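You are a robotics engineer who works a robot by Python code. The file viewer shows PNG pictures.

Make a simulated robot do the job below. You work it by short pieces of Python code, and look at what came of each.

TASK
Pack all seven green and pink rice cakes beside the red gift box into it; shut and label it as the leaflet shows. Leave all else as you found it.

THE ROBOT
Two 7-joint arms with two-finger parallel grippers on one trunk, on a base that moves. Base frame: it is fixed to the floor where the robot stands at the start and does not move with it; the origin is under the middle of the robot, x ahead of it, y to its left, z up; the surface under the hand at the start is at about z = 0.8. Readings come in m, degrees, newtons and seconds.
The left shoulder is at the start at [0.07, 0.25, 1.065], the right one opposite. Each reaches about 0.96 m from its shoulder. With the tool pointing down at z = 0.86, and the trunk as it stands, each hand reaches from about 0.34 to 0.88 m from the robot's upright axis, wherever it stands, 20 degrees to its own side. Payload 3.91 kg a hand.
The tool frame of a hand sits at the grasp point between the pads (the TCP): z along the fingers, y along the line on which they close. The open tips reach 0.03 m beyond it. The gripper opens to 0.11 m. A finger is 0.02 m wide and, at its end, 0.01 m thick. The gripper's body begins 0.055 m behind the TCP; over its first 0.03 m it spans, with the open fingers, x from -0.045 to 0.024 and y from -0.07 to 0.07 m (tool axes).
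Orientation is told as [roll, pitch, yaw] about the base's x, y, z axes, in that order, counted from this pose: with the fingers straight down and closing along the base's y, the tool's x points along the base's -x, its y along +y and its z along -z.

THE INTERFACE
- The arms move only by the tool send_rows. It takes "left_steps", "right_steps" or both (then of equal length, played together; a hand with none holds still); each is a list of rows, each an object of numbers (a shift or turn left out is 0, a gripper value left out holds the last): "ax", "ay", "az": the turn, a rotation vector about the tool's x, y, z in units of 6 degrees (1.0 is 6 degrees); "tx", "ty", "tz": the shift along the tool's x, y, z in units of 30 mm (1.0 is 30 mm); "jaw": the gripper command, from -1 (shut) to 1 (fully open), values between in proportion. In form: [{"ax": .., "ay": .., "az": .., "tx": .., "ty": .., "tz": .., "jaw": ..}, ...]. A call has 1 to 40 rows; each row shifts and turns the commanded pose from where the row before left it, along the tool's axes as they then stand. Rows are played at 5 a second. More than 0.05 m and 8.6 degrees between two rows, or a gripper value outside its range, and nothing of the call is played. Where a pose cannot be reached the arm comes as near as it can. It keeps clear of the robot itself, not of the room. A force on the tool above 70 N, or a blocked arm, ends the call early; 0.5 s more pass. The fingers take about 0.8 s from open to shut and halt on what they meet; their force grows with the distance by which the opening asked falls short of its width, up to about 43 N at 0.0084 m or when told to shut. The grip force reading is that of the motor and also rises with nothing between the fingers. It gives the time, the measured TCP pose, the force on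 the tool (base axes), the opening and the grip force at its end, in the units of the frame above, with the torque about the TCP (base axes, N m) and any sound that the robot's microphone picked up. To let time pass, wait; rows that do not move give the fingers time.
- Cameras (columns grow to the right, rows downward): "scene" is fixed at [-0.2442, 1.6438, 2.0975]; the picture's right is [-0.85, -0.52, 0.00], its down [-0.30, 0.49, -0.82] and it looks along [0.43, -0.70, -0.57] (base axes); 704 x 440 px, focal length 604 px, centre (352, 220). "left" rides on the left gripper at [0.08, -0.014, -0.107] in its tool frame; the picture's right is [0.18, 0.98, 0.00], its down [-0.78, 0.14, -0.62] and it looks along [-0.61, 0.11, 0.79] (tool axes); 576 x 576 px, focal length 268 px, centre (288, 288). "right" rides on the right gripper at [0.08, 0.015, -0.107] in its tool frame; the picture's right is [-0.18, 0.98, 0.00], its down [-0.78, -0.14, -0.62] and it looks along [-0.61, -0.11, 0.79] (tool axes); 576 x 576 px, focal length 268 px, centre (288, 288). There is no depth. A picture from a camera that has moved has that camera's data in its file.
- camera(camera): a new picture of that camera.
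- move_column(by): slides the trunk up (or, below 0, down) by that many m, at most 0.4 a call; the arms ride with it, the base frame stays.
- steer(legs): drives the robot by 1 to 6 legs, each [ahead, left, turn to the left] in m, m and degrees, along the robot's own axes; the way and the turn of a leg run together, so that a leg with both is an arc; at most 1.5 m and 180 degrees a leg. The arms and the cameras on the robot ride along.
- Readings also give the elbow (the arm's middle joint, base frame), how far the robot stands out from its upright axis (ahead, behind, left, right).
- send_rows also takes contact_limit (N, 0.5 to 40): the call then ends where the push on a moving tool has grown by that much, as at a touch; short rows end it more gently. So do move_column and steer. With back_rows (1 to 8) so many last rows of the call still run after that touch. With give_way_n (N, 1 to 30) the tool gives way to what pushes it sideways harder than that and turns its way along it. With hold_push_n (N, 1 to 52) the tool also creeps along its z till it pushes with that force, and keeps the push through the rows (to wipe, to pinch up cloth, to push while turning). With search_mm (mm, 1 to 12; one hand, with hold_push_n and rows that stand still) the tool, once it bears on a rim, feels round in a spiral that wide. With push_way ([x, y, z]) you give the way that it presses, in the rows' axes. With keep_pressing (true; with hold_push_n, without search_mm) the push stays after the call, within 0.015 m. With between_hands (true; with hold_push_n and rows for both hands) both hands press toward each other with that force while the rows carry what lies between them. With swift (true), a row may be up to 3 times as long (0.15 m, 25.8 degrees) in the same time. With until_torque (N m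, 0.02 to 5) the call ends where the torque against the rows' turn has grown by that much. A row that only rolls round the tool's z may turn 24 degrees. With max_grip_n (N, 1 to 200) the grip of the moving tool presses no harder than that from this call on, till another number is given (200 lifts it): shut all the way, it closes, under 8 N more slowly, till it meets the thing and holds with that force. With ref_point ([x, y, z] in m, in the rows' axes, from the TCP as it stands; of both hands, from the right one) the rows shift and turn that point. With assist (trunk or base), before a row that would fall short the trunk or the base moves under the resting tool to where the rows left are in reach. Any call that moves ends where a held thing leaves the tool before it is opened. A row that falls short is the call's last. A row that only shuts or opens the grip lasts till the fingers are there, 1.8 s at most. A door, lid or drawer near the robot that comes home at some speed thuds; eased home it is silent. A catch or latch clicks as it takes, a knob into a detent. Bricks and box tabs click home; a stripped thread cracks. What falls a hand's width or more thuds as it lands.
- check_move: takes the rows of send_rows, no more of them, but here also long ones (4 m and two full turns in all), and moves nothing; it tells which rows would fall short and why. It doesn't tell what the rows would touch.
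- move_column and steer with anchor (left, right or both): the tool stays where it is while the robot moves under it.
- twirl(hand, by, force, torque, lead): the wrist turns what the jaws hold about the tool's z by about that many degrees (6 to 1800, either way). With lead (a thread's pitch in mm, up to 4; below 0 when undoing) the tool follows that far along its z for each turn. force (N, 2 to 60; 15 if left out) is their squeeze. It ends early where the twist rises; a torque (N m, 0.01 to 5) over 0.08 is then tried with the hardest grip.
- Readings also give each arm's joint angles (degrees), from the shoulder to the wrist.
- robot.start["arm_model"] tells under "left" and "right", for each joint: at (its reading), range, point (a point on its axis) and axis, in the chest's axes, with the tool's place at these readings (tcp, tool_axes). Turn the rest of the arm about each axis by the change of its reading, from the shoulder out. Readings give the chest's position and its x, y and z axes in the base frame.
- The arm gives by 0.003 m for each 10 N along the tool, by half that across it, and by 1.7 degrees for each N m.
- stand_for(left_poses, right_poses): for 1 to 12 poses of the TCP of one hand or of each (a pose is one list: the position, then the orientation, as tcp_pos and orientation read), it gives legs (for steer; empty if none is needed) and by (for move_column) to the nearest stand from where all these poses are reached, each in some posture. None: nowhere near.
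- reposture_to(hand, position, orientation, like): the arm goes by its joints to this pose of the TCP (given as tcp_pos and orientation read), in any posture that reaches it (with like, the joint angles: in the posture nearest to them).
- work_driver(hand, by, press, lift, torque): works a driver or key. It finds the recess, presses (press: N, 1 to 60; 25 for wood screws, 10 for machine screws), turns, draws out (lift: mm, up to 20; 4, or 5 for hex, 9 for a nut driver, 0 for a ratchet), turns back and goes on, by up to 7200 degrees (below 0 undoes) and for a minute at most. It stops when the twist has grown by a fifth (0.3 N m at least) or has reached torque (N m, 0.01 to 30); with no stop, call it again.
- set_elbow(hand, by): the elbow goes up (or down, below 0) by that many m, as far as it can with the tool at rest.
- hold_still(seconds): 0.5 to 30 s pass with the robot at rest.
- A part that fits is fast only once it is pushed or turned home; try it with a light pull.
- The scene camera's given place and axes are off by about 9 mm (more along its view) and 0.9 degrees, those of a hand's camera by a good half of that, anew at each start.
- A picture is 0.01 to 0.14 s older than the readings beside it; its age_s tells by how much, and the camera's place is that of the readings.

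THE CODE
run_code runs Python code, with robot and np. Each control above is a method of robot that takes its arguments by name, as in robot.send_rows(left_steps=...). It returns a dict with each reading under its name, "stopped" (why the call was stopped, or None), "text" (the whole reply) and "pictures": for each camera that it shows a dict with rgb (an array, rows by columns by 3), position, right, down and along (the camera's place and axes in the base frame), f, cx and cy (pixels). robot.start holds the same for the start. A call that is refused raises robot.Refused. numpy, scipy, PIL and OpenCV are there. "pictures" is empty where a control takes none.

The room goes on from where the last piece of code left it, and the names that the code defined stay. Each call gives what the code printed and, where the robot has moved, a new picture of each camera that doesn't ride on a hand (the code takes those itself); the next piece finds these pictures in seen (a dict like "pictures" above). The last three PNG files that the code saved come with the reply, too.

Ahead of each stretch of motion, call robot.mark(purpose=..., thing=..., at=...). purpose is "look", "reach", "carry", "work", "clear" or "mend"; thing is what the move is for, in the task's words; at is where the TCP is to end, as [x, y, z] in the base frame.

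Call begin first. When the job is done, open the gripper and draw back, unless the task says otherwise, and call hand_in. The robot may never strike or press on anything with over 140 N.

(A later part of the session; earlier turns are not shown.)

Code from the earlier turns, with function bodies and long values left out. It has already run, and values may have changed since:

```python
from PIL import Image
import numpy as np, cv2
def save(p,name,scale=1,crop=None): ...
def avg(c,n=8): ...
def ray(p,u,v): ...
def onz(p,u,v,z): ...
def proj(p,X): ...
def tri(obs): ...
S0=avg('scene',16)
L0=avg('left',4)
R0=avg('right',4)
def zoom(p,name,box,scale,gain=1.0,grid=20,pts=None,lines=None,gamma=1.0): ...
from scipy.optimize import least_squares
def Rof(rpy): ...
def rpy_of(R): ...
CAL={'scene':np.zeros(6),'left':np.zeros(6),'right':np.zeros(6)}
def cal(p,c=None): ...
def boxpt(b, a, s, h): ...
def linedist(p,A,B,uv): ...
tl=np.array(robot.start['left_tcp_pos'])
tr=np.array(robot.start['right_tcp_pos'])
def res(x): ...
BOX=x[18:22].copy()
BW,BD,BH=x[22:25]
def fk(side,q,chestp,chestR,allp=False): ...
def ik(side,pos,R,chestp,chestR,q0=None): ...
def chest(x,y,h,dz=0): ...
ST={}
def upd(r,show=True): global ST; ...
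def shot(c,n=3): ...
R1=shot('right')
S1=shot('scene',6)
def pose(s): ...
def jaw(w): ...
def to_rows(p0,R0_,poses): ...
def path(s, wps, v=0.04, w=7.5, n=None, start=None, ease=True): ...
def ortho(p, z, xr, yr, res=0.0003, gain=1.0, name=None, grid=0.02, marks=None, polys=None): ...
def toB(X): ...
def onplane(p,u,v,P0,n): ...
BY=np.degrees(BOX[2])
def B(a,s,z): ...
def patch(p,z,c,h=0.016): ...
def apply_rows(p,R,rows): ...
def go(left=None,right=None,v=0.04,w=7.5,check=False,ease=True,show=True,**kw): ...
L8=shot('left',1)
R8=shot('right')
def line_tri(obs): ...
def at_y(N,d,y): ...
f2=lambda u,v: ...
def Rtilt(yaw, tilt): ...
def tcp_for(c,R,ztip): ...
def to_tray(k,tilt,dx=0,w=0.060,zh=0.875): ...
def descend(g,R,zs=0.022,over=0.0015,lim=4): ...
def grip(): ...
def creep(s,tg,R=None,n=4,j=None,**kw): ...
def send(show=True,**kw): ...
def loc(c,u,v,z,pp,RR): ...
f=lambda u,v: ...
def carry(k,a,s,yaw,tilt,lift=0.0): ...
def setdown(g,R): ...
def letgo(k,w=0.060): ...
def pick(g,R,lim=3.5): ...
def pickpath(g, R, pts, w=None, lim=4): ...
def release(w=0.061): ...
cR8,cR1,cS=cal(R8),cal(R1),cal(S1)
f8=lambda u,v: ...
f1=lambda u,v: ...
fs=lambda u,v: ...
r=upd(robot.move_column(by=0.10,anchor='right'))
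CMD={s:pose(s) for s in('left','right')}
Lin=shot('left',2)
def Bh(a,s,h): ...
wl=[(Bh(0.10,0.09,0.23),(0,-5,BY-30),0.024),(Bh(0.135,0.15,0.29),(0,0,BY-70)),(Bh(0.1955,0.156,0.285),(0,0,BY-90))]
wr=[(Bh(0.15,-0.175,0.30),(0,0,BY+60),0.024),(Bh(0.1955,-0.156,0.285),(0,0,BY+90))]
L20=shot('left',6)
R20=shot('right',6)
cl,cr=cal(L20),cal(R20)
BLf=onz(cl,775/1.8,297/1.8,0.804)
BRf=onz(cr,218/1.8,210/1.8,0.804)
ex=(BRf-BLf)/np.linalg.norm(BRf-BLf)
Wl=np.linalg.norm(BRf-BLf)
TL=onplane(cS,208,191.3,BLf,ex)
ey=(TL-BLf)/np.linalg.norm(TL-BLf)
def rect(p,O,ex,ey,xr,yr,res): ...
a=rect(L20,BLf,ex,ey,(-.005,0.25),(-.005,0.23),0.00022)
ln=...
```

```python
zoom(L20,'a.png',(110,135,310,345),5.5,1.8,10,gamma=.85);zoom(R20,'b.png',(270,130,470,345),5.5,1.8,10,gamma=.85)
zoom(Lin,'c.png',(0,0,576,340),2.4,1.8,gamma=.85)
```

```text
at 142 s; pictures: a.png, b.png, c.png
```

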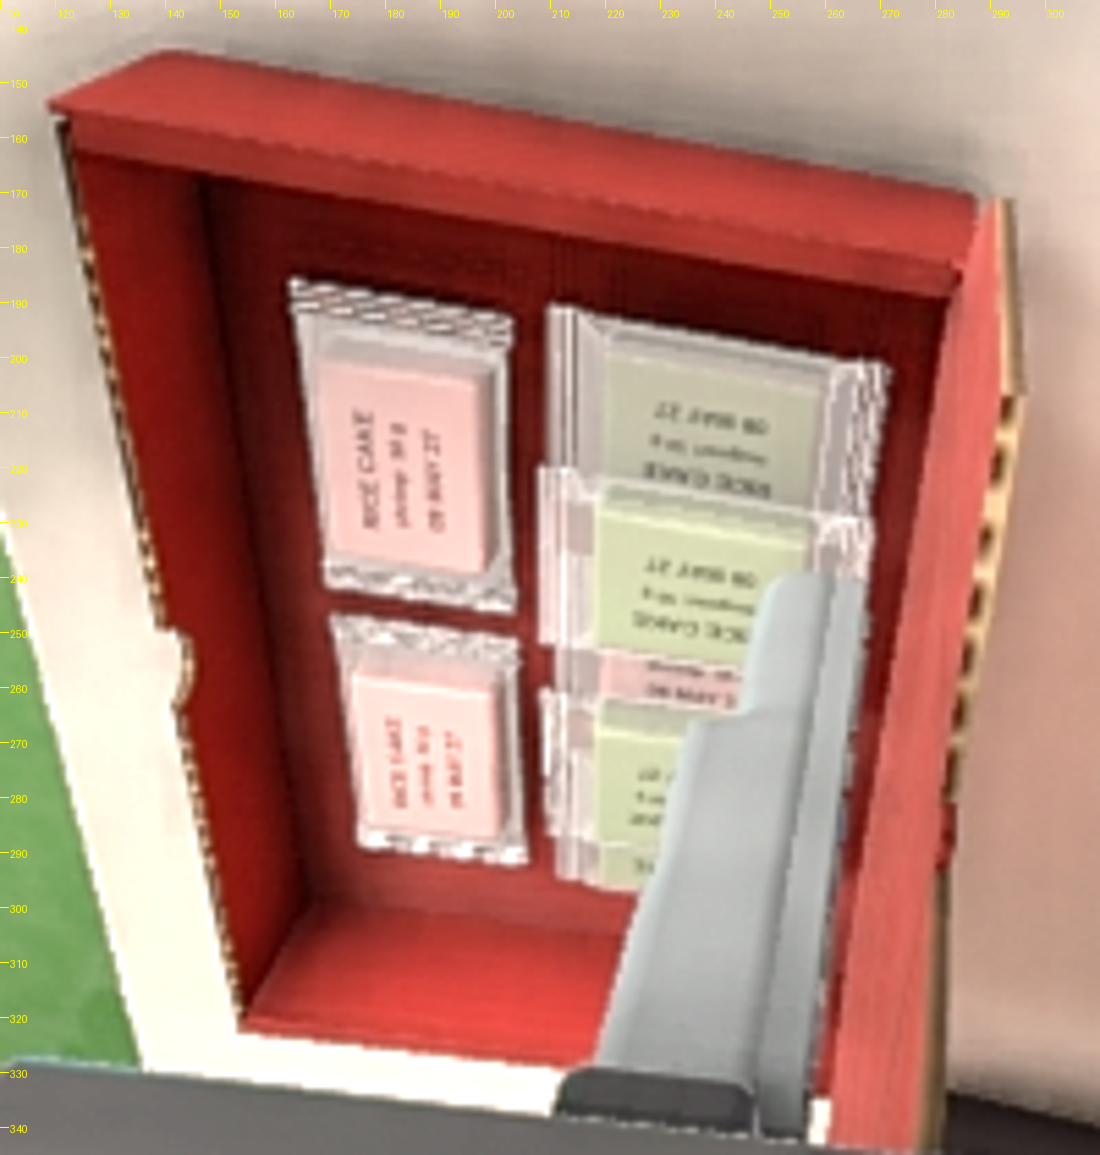

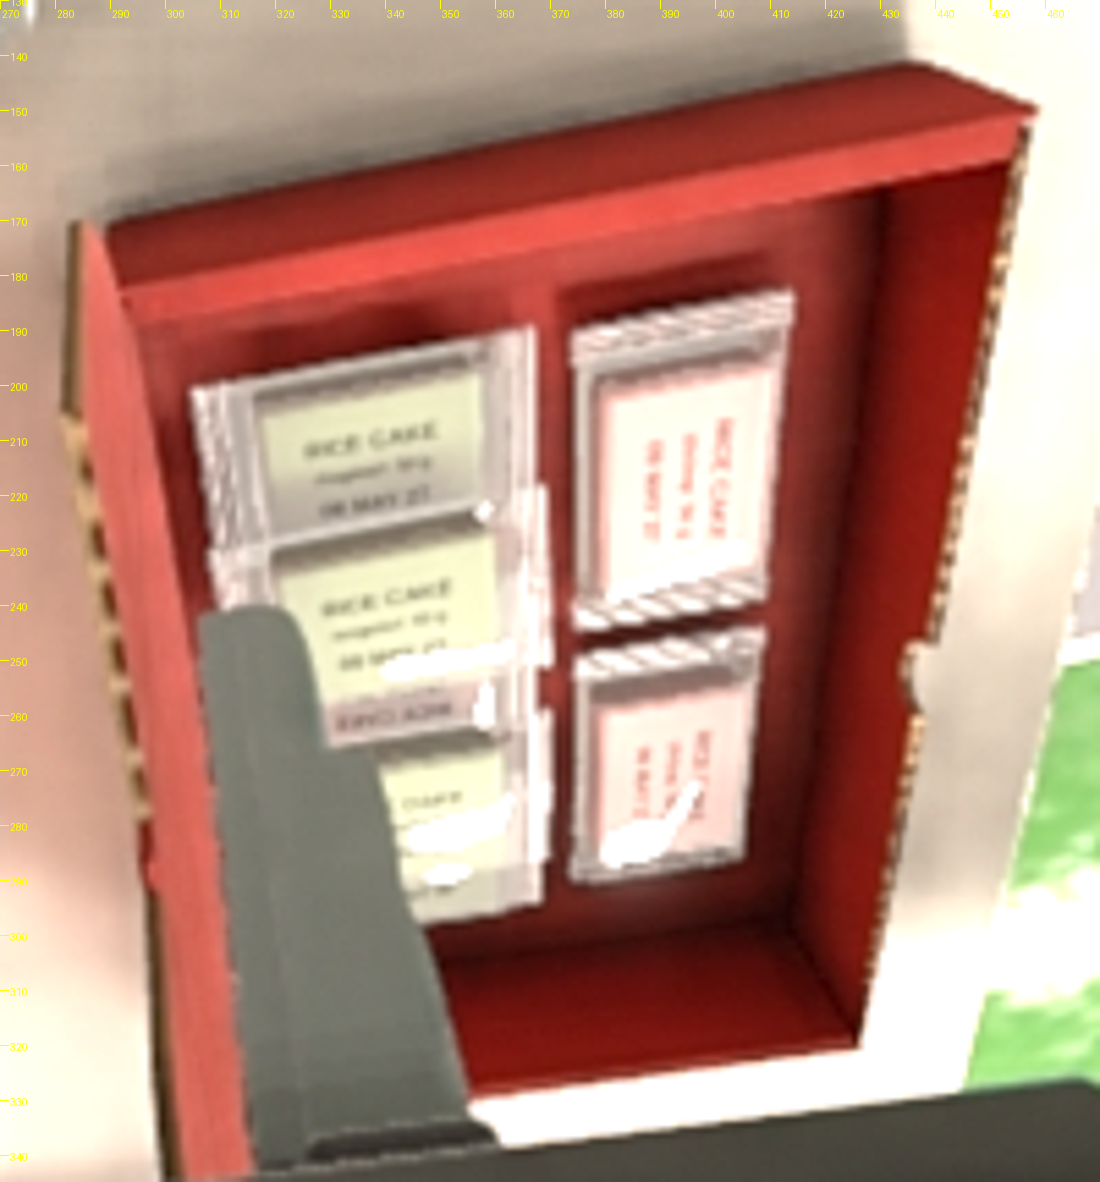

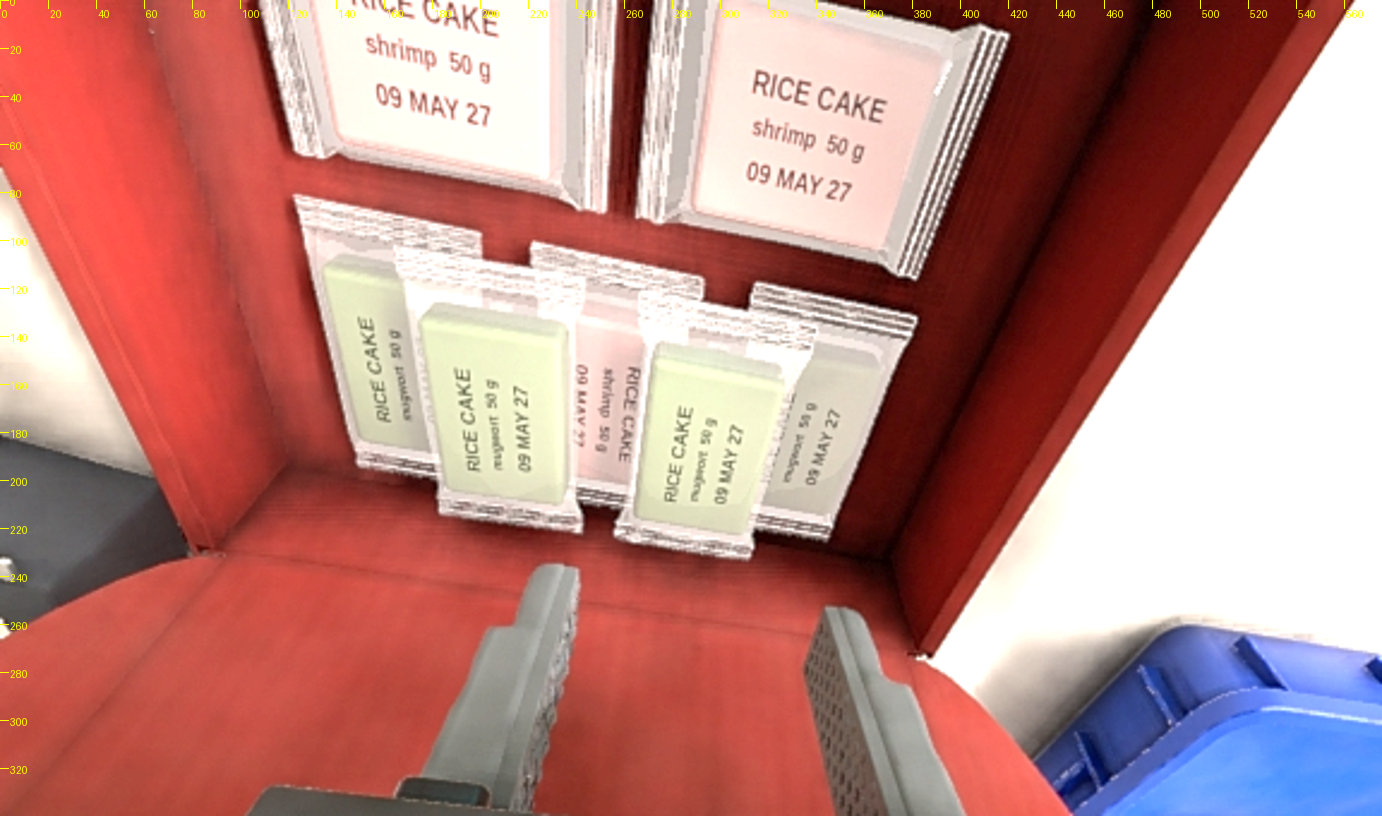

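```python
fa=lambda u,v:(110+u/5.5,135+v/5.5);fb=lambda u,v:(270+u/5.5,130+v/5.5);fc=lambda u,v:(u/2.4,v/2.4)
names='W D H tip la lth ft ftu fr fru'.split()
def res2(x):
    C=dict(scene=x[:6],left=x[6:12],right=x[12:18]);b=x[18:22];W,D,Hh,tip,la,lth,ft,ftu,fr,fru=x[22:32]
    cache={}
    def c(p):
        if id(p) not in cache: cache[id(p)]=cal(p,C[p['cam']])
        return cache[id(p)]
    B_=lambda a,s,h:boxpt(b,a,s,h);r=[]
    def o(p,X,uv,w=1): r.extend((proj(c(p),X)-uv)*w)
    def ol(p,X,Y,uv,w=1): r.append(linedist(c(p),X,Y,uv)*w)
    lid=lambda u,s:B_(la+u*lth,s,Hh+u)
    o(L0,B_(0,W/2,0),(259,223.8),.5);o(S1,B_(0,W/2,0),fs(598,1110));o(S0,B_(D,W/2,0),(307.3,276.5));o(S0,B_(D,W/2,Hh),(307.3,262.8));o(S1,B_(0,W/2,Hh),fs(598,997));o(S1,B_(0,-W/2,Hh),fs(877,640));o(S1,B_(0,-W/2,0),fs(872,738))
    o(L0,B_(0,W/2,Hh),(256,253.5),.5);o(L0,B_(D,-W/2,Hh),(41,358),.5);o(R0,B_(D,-W/2,Hh),(364,253));o(R0,B_(0,-W/2,Hh),(346,51.5));o(R0,B_(0,-W/2,0),(335,57),.5);o(R0,B_(D,-W/2,0),(356,235),.5)
    ol(L0,B_(0,W/2,0),B_(0,0,0),(0,200.5),.5);ol(L0,B_(0,W/2,Hh),B_(0,0,Hh),(0,228.5));ol(R0,B_(0,-W/2,Hh),B_(0,0,Hh),(494,1))
    o(L20,B_(0,W/2,Hh),fa(48,105));o(L20,B_(0,W/2,0),fa(158,48),.5);o(L20,B_(D,W/2,0),fa(978,193),.5);o(L20,B_(D,W/2,Hh),fa(962,268),.5);o(L20,B_(0,-W/2,Hh),fa(236,1031))
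    o(R20,B_(0,-W/2,Hh),fb(1040,110));o(R20,B_(0,-W/2,0),fb(922,59),.5);o(R20,B_(D,-W/2,0),fb(106,228),.5);o(R20,B_(D,-W/2,Hh),fb(118,292),.5);o(R20,B_(0,W/2,Hh),fb(862,1047))
    o(Lin,B_(D,-W/2,Hh),fc(190,550),.7);o(Lin,B_(D,W/2,Hh),fc(932,655),.7);ol(Lin,B_(0,W/2,Hh),B_(D,W/2,Hh),fc(1355,0),.5);ol(Lin,B_(0,-W/2,Hh),B_(D,-W/2,Hh),fc(0,165),.5)
    o(R8,B_(D,-W/2,Hh),f8(268,198),.7);o(R1,B_(D,-W/2,Hh),f1(231,350),.7);o(R1,B_(D,W/2,Hh),f1(1217,130),.7)
    o(L8,B_(0.0015,0.011,Hh),(352/1.7,214/1.7),.3);o(L8,B_(0.0015,-0.011,Hh),(352/1.7,291/1.7),.3)
    o(L20,lid(ftu,ft),fa(1012,396));o(L20,lid(fru,fr),fa(948,803));o(R20,lid(ftu,-ft),fb(70,416));o(R20,lid(fru,-fr),fb(148,822))
    o(R8,lid(ftu,-ft),f8(311,607));o(R8,lid(fru,-fr),f8(614,634));o(R1,lid(ftu,-ft),f1(211,733));o(R1,lid(fru,-fr),f1(467,745))
    o(S1,lid(ftu,-ft),fs(526,171),.7);o(S1,lid(ftu,ft),fs(115,575),.7);ol(R8,lid(0,0),lid(0,.1),f8(1228,28),.5);ol(Lin,lid(0,0),lid(0,.1),fc(700,616),.5)
    o(L0,tl+[-.01,-.055,-tip],(194.5,229.5),.3);o(L0,tl+[.01,-.055,-tip],(196,259),.3);o(L0,tl+[-.01,.055,-tip],(385.3,259.4),.3);o(L0,tl+[.01,.055,-tip],(374,284.7),.3)
    o(R0,tr+[-.01,.055,-tip],(382.5,228.5),.3);o(R0,tr+[.01,.055,-tip],(382,257),.3);o(R0,tr+[-.01,-.055,-tip],(192.4,261.8),.3);o(R0,tr+[.01,-.055,-tip],(204,284.7),.3)
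    o(S0,tl+[0,.063,-tip],(360.5,280.5));o(S0,tr+[0,.063,-tip],(373.7,191));o(S0,tr+[0,-.055,-tip],(390,176))
    r.extend(C['scene'][:3]/.007);r.extend(C['scene'][3:]/.012)
    for k in('left','right'): r.extend(C[k][:3]/.004);r.extend(C[k][3:]/.007)
    r.append((tip-.03)/.001);r.append((b[3]-.8005)/.0007)
    return np.array(r)
x0=np.r_[CAL['scene'],CAL['left'],CAL['right'],BOX,BW,BD,BH,.03,.194,0,.176,.165,.127,.182]
s=least_squares(res2,x0,x_scale=.01,loss='soft_l1');x=s.x
print(x[:18].reshape(3,6),x[18:22],np.degrees(x[20]),dict(zip(names,x[22:].round(4))));print(s.fun.round(1))
X2=x.copy()
```

```text
[[ 0.0015 -0.001  -0.0026  0.0075  0.0145 -0.0021]
 [-0.0011 -0.0049 -0.0014 -0.01   -0.0056  0.012 ]
 [ 0.0012 -0.0061  0.0001 -0.0047 -0.004   0.0075]] [0.4817 0.2193 0.0666 0.8007] 3.8166169610667176 {'W': np.float64(0.2793), 'D': np.float64(0.1942), 'H': np.float64(0.0571), 'tip': np.float64(0.0302), 'la': np.float64(0.1919), 'lth': np.float64(0.0116), 'ft': np.float64(0.1767), 'ftu': np.float64(0.1664), 'fr': np.float64(0.1283), 'fru': np.float64(0.1824)}
[ 0.2 -0.  -0.2  0.4  0.1 -0.2 -0.4  0.1  0.1  0.9  0.3 -0.2  0.1  0.6
 -0.7 -1.9  0.8 -0.2  1.   0.9 -0.7  0.   0.2 -0.5 -0.1 -1.1 -0.1 -0.4
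 -0.5 -1.7  0.4  0.   0.3 -0.9  0.2  0.5 -0.  -0.8  1.8 -0.8  0.3 -0.7
  0.   0.3 -0.9 -0.6 -0.3 -0.7  0.7  1.  -0.5  1.   0.1  0.6  0.6 -0.2
 -0.6  0.9  0.5  0.5 -0.2  0.3 -0.5  0.5 -0.1 -0.   0.4 -0.1  0.9  0.5
 -1.1 -1.  -0.8  0.5  0.2  0.2 -0.  -0.  -0.1 -0.2 -0.1  0.1 -0.2 -0.2
  0.3 -0.  -0.2 -0.7 -0.9 -0.6 -0.5 -0.9 -1.4 -1.1 -1.   0.2  0.6  0.
  1.2  0.2  0.2  0.5  1.2  0.3 -0.7  0.1 -0.6 -0.3 -0.3  0.2 -0.1 -0.4
  0.6  1.2 -0.2 -0.3 -1.2 -0.4 -1.4 -0.8  1.7  0.3 -1.5  0.  -0.7 -0.6
  1.1  0.2  0.3]
at 142 s; pictures: none, as the robot has not moved
```

```python
CAL['scene'],CAL['left'],CAL['right']=X2[:6],X2[6:12],X2[12:18];BOX=X2[18:22].copy();BW,BD,BH=X2[22:25]
BY=np.degrees(BOX[2]);eS=np.array([-np.sin(BOX[2]),np.cos(BOX[2]),0]);eA=np.array([np.cos(BOX[2]),np.sin(BOX[2]),0])
def flap_pose(sg,f,h=0.2475,r=0.029,ac=0.194):
    fr=np.radians(f)
    return Bh(ac-r*np.sin(fr),sg*(0.1275+r*np.cos(fr)),h),Rof([0,0,BY-sg*90+sg*f])
pl,pr=flap_pose(1,0),flap_pose(-1,0)
go(left=[(pl[0]+[0,0,.016],pl[1],0.02),(pl[0],pl[1],None,0.4)],right=[(pr[0]+[0,0,.016],pr[1],0.02),(pr[0],pr[1],None,0.4)],v=0.02,contact_limit=3)
if not ST['stopped']:
    send(left_steps=[dict(jaw=-1),dict(),dict()],right_steps=[dict(jaw=-1),dict(),dict()],max_grip_n=8)
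L21=shot('left',2);R21=shot('right',2)
zoom(L21,'a.png',(200,150,400,350),3.5,1.6);zoom(R21,'b.png',(200,150,400,350),3.5,1.6)
def pair(n='ab.png'): save(np.hstack([np.array(Image.open('a.png')),np.array(Image.open('b.png'))]),n)
pair()
fs_=np.r_[3,8,np.arange(15,123,7.5),125,128]
def fold_rows(fs_,**k):
    return dict(left_steps=to_rows(*CMD['left'],[(*flap_pose(1,f,**k),None) for f in fs_]),right_steps=to_rows(*CMD['right'],[(*flap_pose(-1,f,**k),None) for f in fs_]))
print(robot.check_move(**fold_rows(fs_))['text'])
```

```text
t 144.3 stopped: None
left [0.6646, 0.3885, 1.0502] [0.1, -0.1, -86.3] F [0.8, -0.7, -0.5] T [0.0, -0.01, -0.02] open 0.0204 grip 0.1
right [0.6859, 0.0756, 1.0496] [0.2, -0.1, 94.0] F [0.0, -0.4, 0.7] T [-0.01, -0.01, 0.0] open 0.0204 grip 0.1
t 146.3 stopped: None
left [0.6644, 0.3883, 1.0505] [0.3, 0.1, -86.4] F [-1.1, -2.2, 1.1] T [0.04, 0.02, -0.01] open 0.0025 grip 10.8
right [0.6854, 0.0756, 1.0497] [-0.2, -0.1, 94.1] F [0.3, 0.8, -0.1] T [-0.1, 0.01, -0.01] open 0.002 grip 21.4
every row is in reach
at 146 s; pictures: scene, a.png, b.png, ab.png
```

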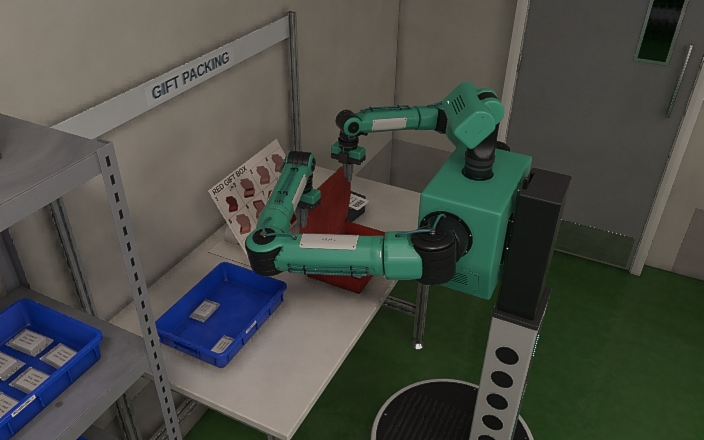

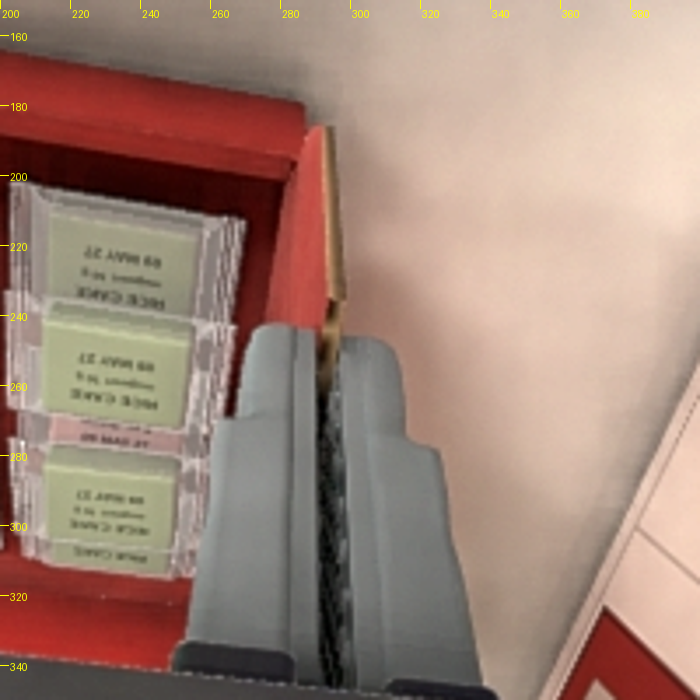

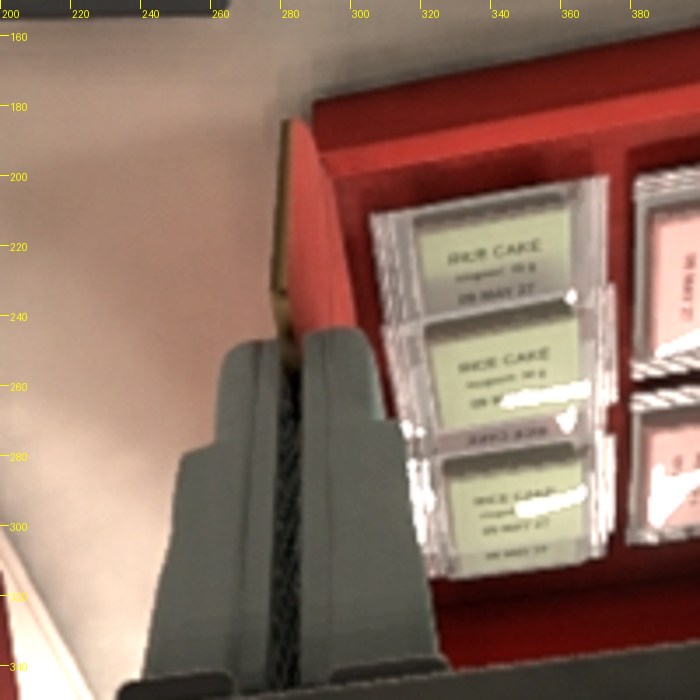

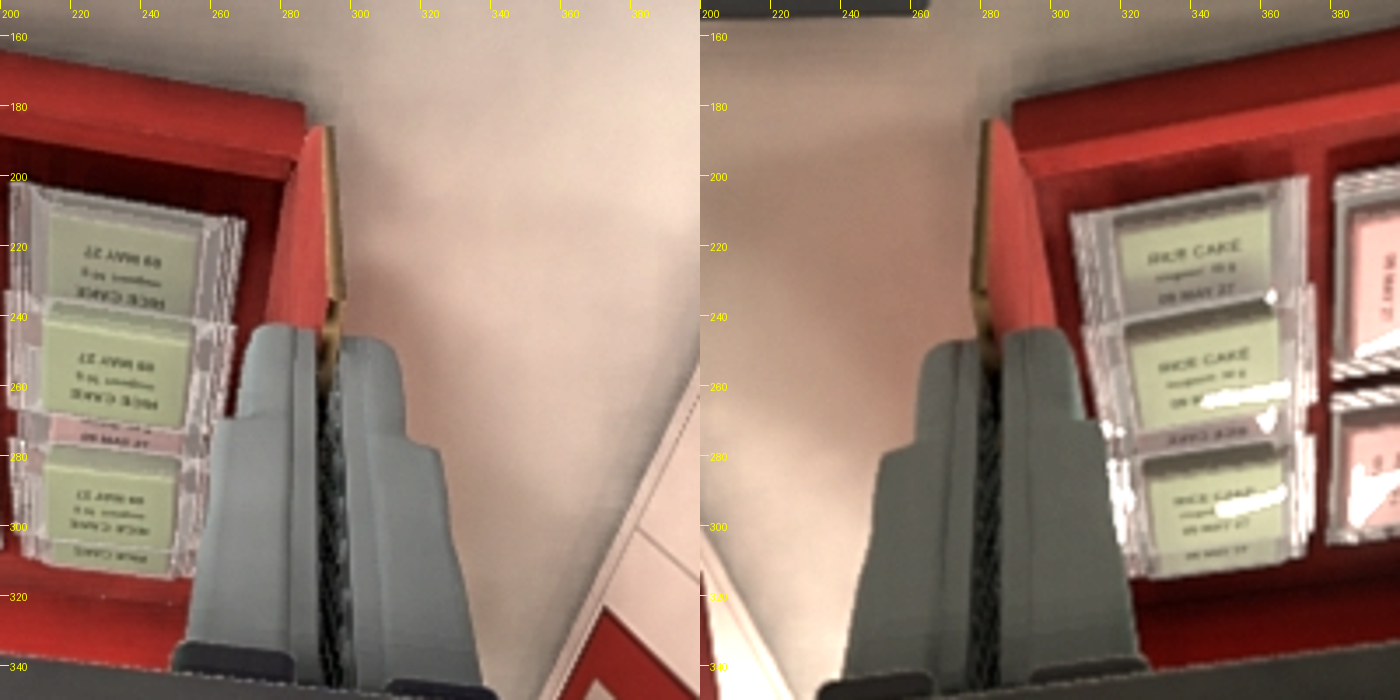

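```python
robot.mark(purpose='work',thing='side flaps of the gift box lid',at=list(map(float,flap_pose(1,128)[0])))
r=send(**fold_rows(np.r_[3,8,np.arange(15,91,7.5)]))
La=shot('left',2);Ra=shot('right',2)
zoom(La,'a.png',(100,100,500,400),1.75,1.6);zoom(Ra,'b.png',(100,100,500,400),1.75,1.6);pair('ab1.png')
if not r['stopped'] and max(np.linalg.norm(r['left_ft_force']),np.linalg.norm(r['right_ft_force']))<8:
    r=send(**fold_rows(np.r_[95,102,109,116,122,126,128]))
    La=shot('left',2);Ra=shot('right',2)
    zoom(La,'a.png',(100,100,500,400),1.75,1.6);zoom(Ra,'b.png',(100,100,500,400),1.75,1.6);pair('ab2.png')
    Image.open('ab1.png').save('ab1_.png');Image.open('ab2.png').save('ab2_.png')
```

```text
t 149.4 stopped: None
left [0.6377, 0.3578, 1.0507] [-0.2, -0.2, 3.3] F [-1.4, -2.0, 0.6] T [-0.03, -0.05, -0.2] open 0.0026 grip 8.6
right [0.6546, 0.1031, 1.0494] [-0.1, -0.1, 3.9] F [1.9, 1.4, 0.6] T [0.03, -0.15, 0.12] open 0.0022 grip 22.0
t 151.1 stopped: None
left [0.6454, 0.3414, 1.0507] [0.2, 0.1, 41.4] F [0.3, -3.9, -0.2] T [-0.08, 0.09, -0.21] open 0.0028 grip 9.7
right [0.6593, 0.1216, 1.0493] [-0.1, 0.3, -33.9] F [-1.2, 3.0, 0.5] T [0.03, 0.01, 0.19] open 0.0022 grip 21.1
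at 151 s; pictures: scene, ab2.png, ab1_.png, ab2_.png
```

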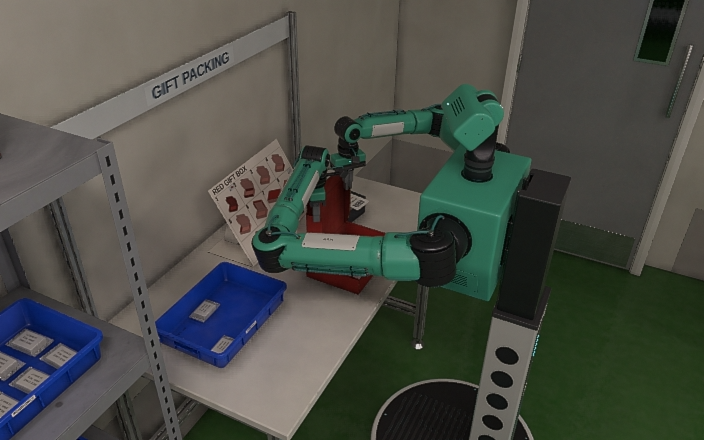

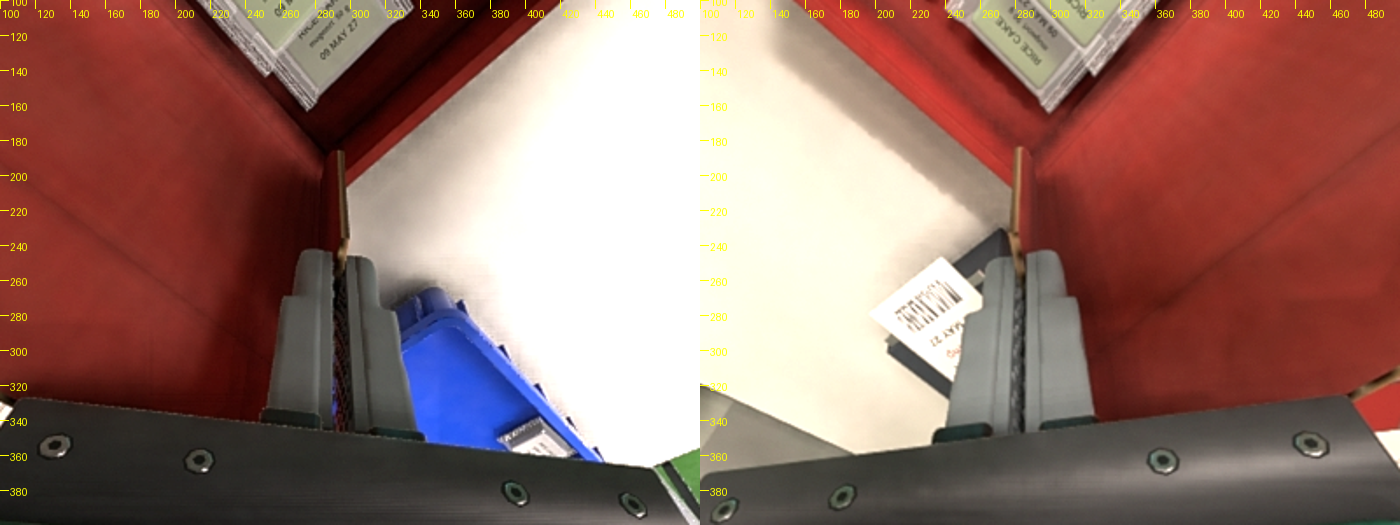

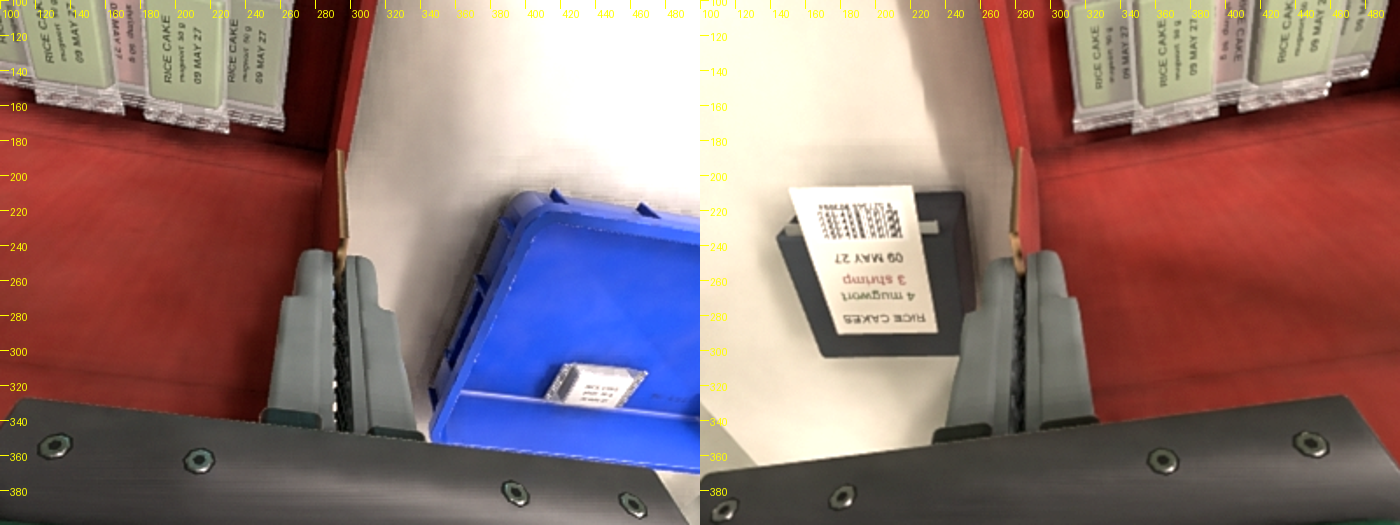

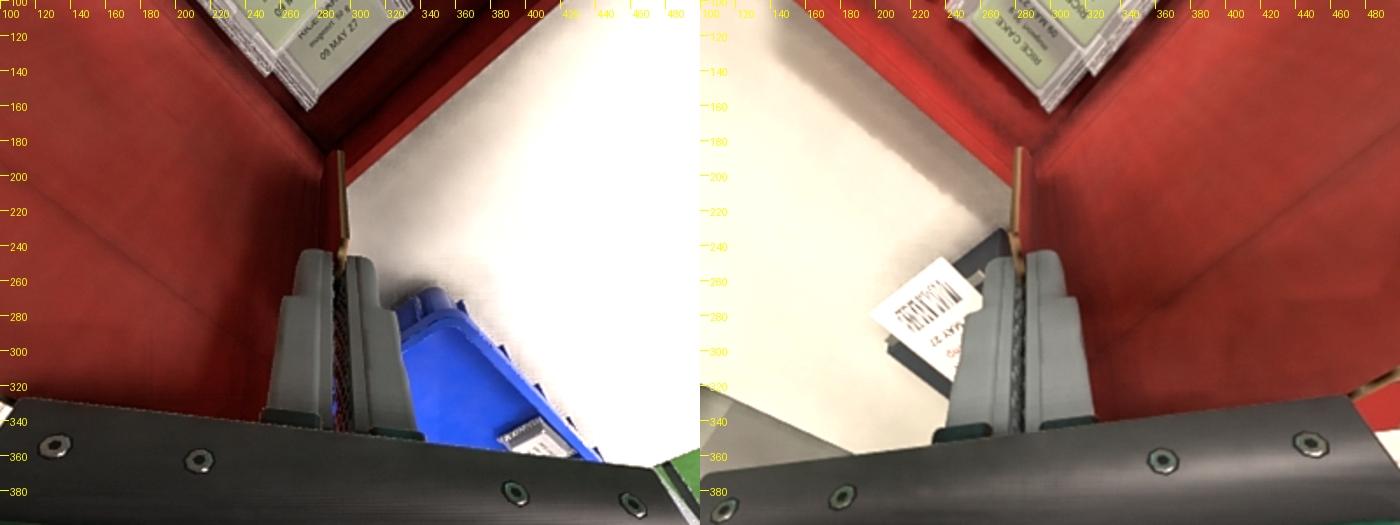

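```python
rc=robot.camera(camera='left');print(rc.keys())
def crease_m(r,f):
    out=[]
    for s,sg in(('left',1),('right',-1)):
        rr=np.array(r[s+'_tcp_pos'])-Bh(0.194,sg*.1275,.25);out.append(round(-sg*(r[s+'_torque'][2]+np.cross(rr,r[s+'_ft_force'])[2]),3))
    return out
print(crease_m(ST,128))
r=send(**fold_rows(np.r_[124,117,110,104,100,100,100,100]));print(crease_m(r,100))
```

```text
dict_keys(['stopped', 'text', 'taken', 'pictures'])
[np.float64(0.121), np.float64(0.136)]
t 152.8 stopped: None
left [0.638, 0.3524, 1.05] [0.1, -0.1, 13.3] F [0.1, -3.4, 0.2] T [0.01, 0.03, -0.13] open 0.0025 grip 8.5
right [0.654, 0.1087, 1.0507] [-0.1, -0.1, -5.8] F [-0.2, 2.3, 0.0] T [0.06, 0.02, 0.13] open 0.0019 grip 21.3
[np.float64(0.031), np.float64(0.062)]
at 153 s; pictures: scene
```

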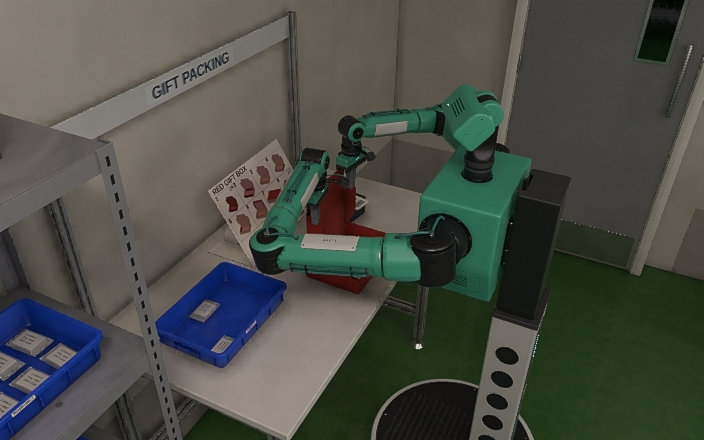

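```python
rows=fold_rows(np.r_[96,92,90,90,90])
for s in rows:
    for d in rows[s][2:]: d['jaw']=jaw(0.024)
r=send(**rows,max_grip_n=200)
La=shot('left',2);Ra=shot('right',2)
zoom(La,'a.png',(200,150,400,350),3.5,1.6);zoom(Ra,'b.png',(200,150,400,350),3.5,1.6);pair()
```

```text
t 153.9 stopped: None
left [0.6378, 0.3602, 1.0495] [0.0, 0.0, 3.7] F [-0.2, 0.0, 0.4] T [0.0, 0.01, 0.02] open 0.0236 grip 0.4
right [0.6546, 0.1024, 1.0495] [-0.1, 0.0, 3.7] F [-0.6, -1.4, 0.1] T [-0.03, 0.0, 0.03] open 0.0242 grip 0.5
at 154 s; pictures: scene, a.png, b.png, ab.png
```

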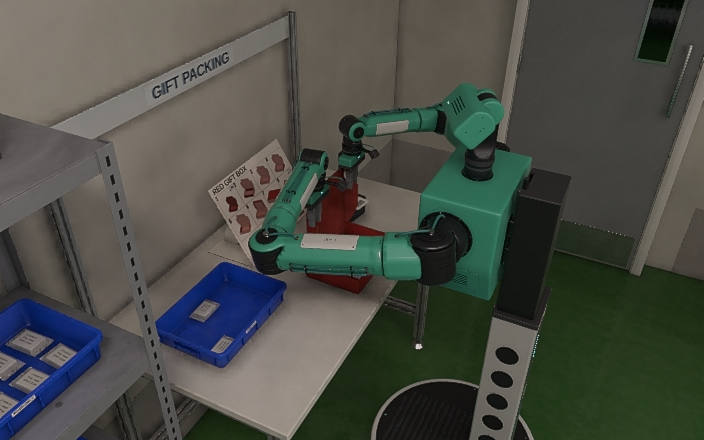

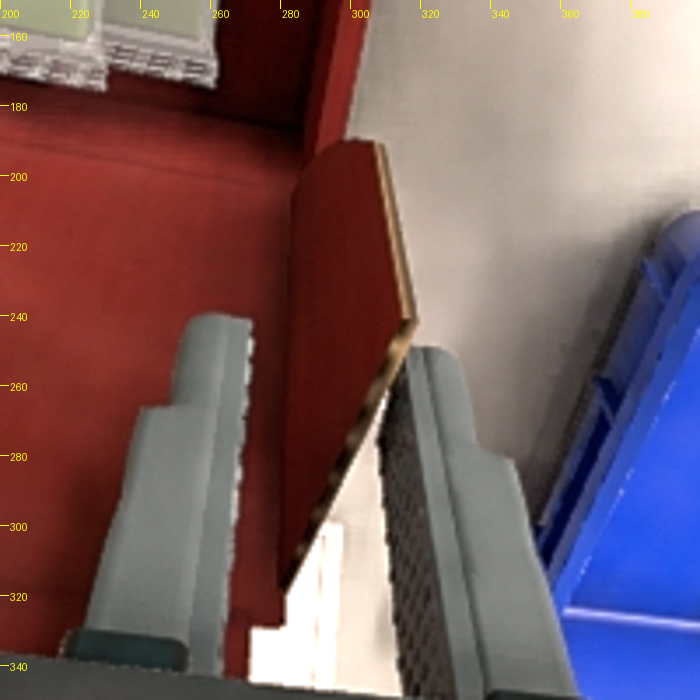

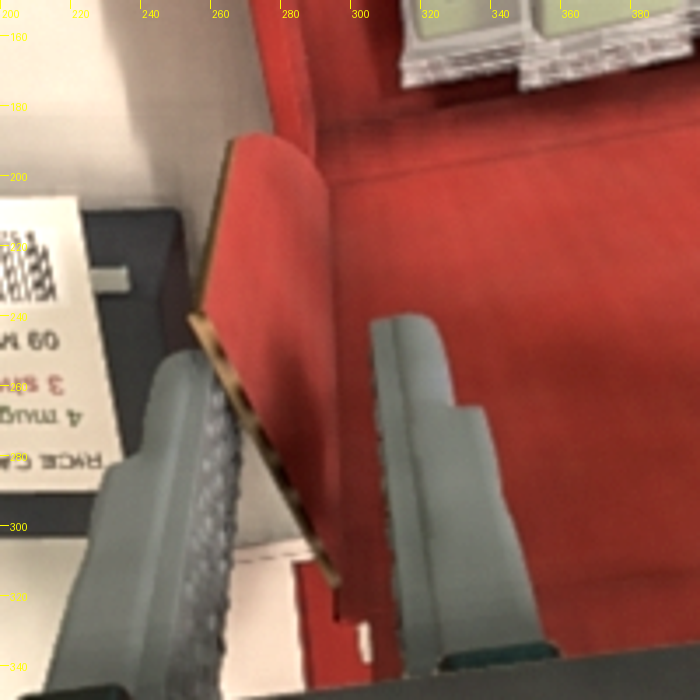

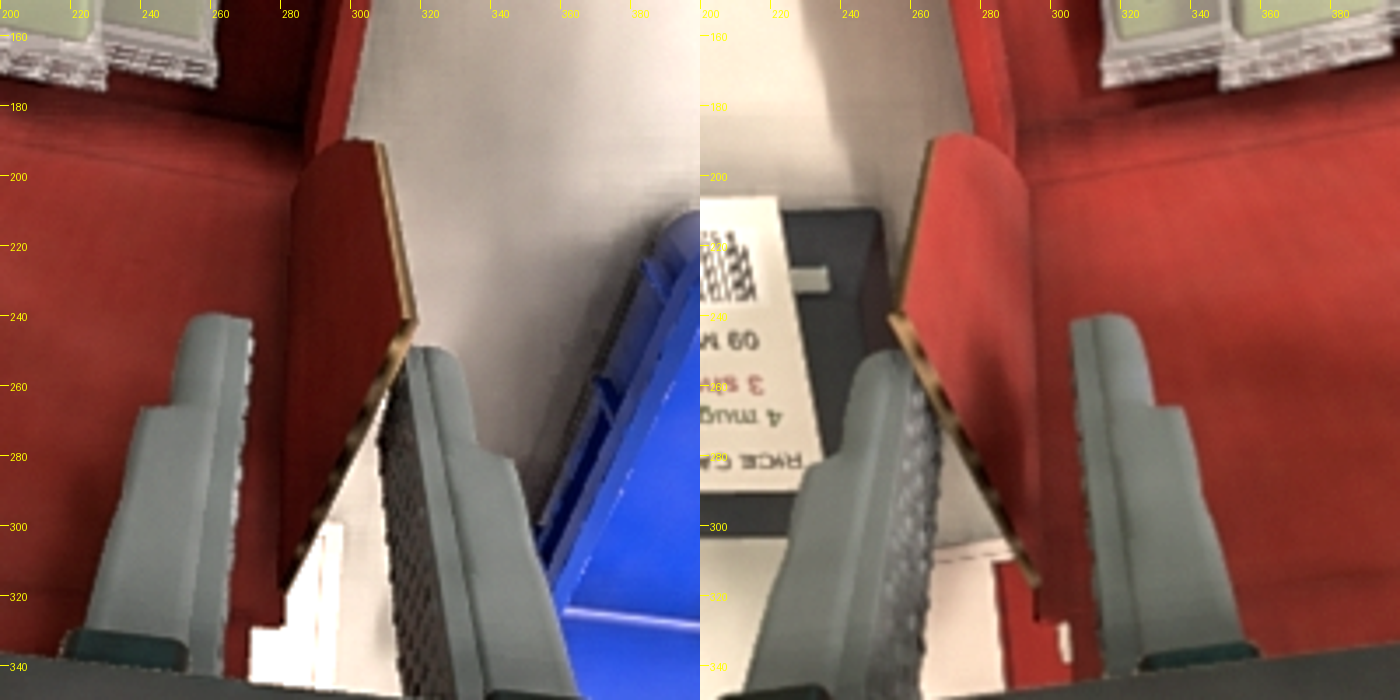

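```python
r=send(left_steps=[dict(jaw=jaw(0.046))],right_steps=[dict(jaw=jaw(0.046))])
La=shot('left',2);Ra=shot('right',2)
zoom(La,'a.png',(200,150,400,350),3.5,1.6);zoom(Ra,'b.png',(200,150,400,350),3.5,1.6);pair()
```

```text
t 154.6 stopped: None
left [0.6379, 0.3581, 1.05] [0.1, 0.1, 3.7] F [-0.1, 0.7, 0.2] T [-0.03, 0.02, 0.01] open 0.0458 grip 0.0
right [0.6548, 0.1028, 1.0493] [-0.1, 0.0, 3.7] F [0.2, -0.9, 0.0] T [0.02, -0.03, 0.01] open 0.0462 grip 0.1
at 155 s; pictures: scene, a.png, b.png, ab.png
```

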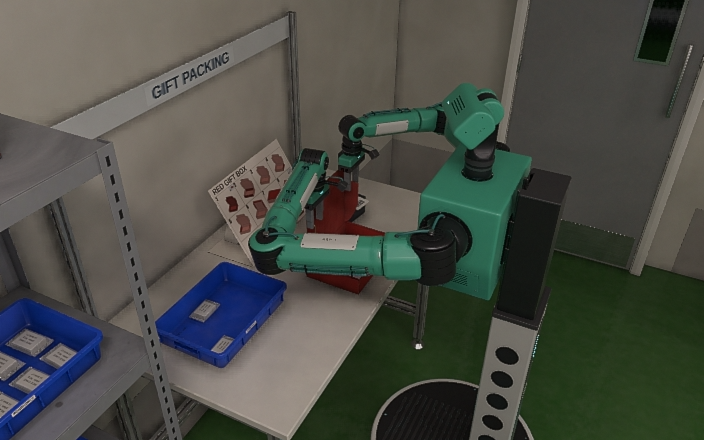

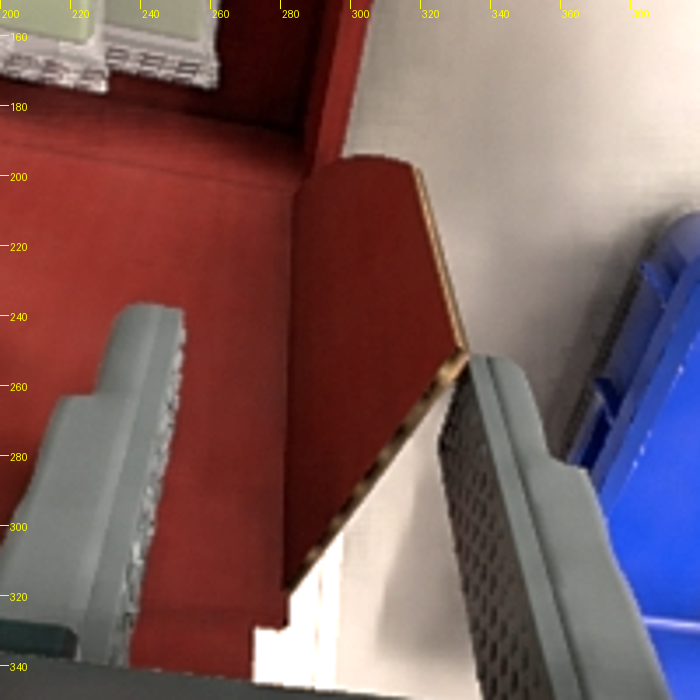

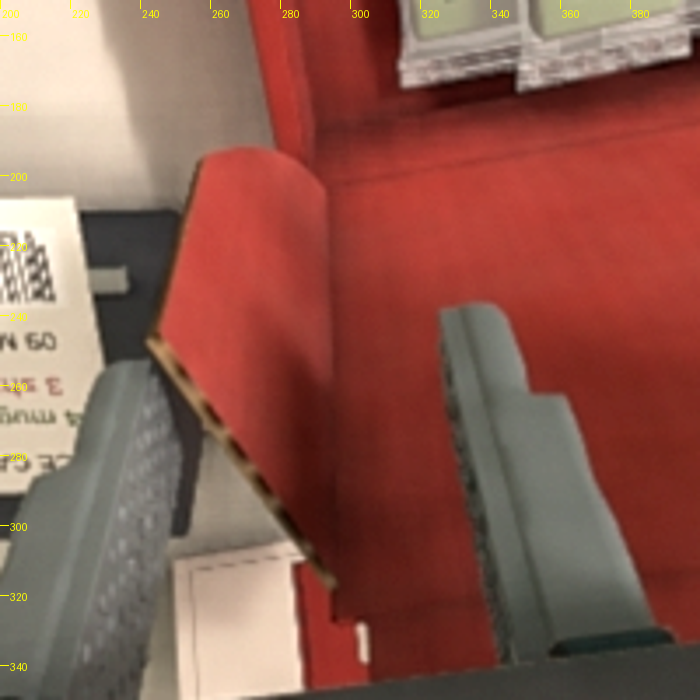

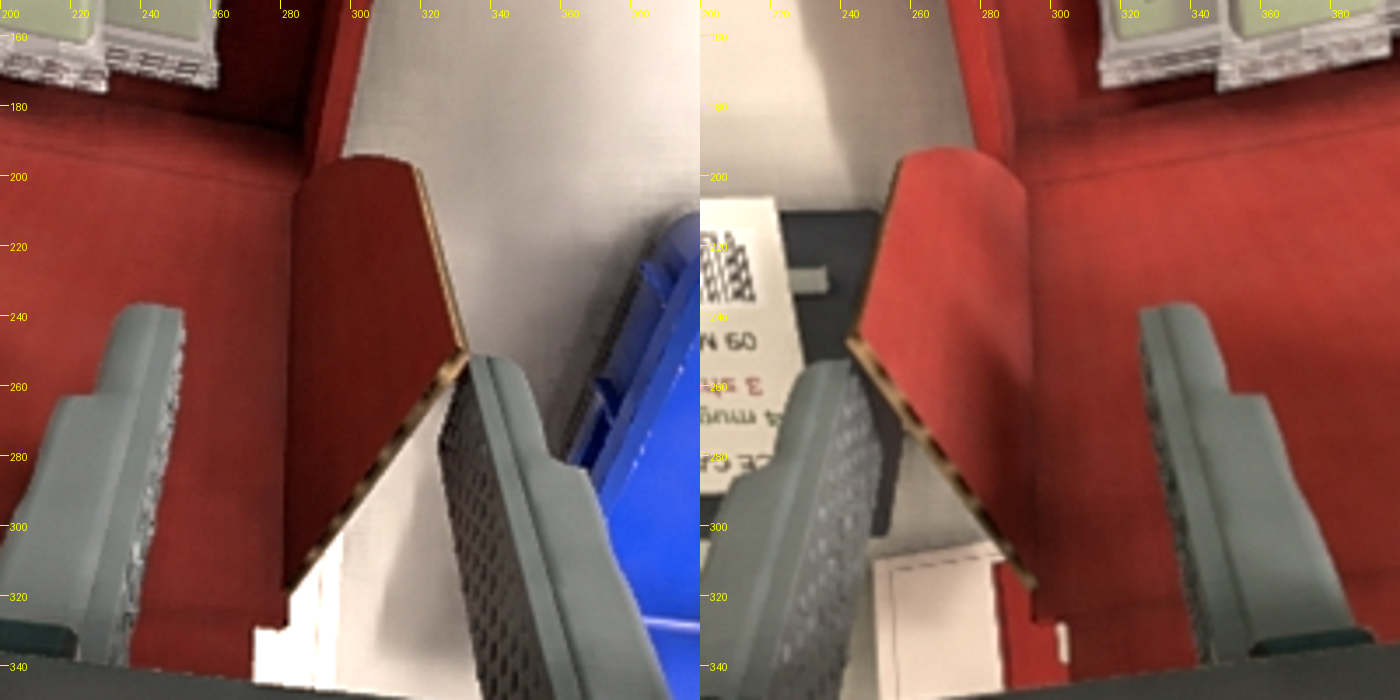

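```python
fz=lambda u,v:(200+u/3.5,150+v/3.5)
for nm,p,tipuv,rootuv,sg in(('L',La,(462,350),(287,590),1),('R',Ra,(153,338),(335,585),-1)):
    t=toB(onz(cal(p),*fz(*tipuv),BOX[3]+BH+0.1664));r_=toB(onz(cal(p),*fz(*rootuv),BOX[3]+BH+0.1824))
    d=t-r_;print(nm,t,r_,'fold',np.degrees(np.arctan2(-d[0],sg*d[1])),np.hypot(d[0],d[1]))
```

```text
L [0.1533 0.1502 0.2235] [0.1963 0.1281 0.2395] fold 62.76264492156806 0.048313972148089405
R [ 0.1462 -0.1483  0.2235] [ 0.1886 -0.1274  0.2395] fold 63.67104359181923 0.04723226883268659
at 155 s; pictures: none, as the robot has not moved
```

```python
def boxlines(th=90,f=63,ff=0,b=None):
    b=BOX if b is None else b;Bq=lambda a,s,h:boxpt(b,a,s,h);W=BW/2
    t=np.radians(th);lid=lambda u,s,n=0:Bq(0.192-u*np.cos(t)-n*np.sin(t),s,BH+u*np.sin(t)-n*np.cos(t))
    L=[[Bq(0,-W,BH),Bq(0,W,BH),Bq(BD,W,BH),Bq(BD,-W,BH),Bq(0,-W,BH)],[Bq(0,-W,0),Bq(0,W,0),Bq(BD,W,0),Bq(BD,-W,0),Bq(0,-W,0)],[lid(0,.1275),lid(.19,.1275),lid(.19,-.1275),lid(0,-.1275)]]
    c,sn=np.cos(np.radians(f)),np.sin(np.radians(f))
    for sg in(1,-1): L.append([lid(u,sg*(.1275+r*c),r*sn) for u,r in((.003,0),(.003,.008),(.018,.022),(.043,.034),(.083,.049),(.1664,.049),(.1824,0))])
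    c,sn=np.cos(np.radians(ff)),np.sin(np.radians(ff))
    L.append([lid(.19+r*c,s,r*sn) for s,r in((.124,0),(.123,.04),(.106,.052),(-.106,.052),(-.123,.04),(-.124,0))])
    return L
def over(ps,names=('a.png','b.png'),box=(0,0,576,400),sc=1.6,gain=1.5,**k):
    for p,n in zip(ps,names): zoom(cal(p),n,box,sc,gain,lines=boxlines(**k))
over([La,Ra],sc=2,th=90.5)
Sx=shot('scene',4);zoom(cal(Sx),'s.png',(285,155,405,300),6,1.8,10,lines=boxlines())
```

```text
at 155 s; pictures: a.png, b.png, s.png
```

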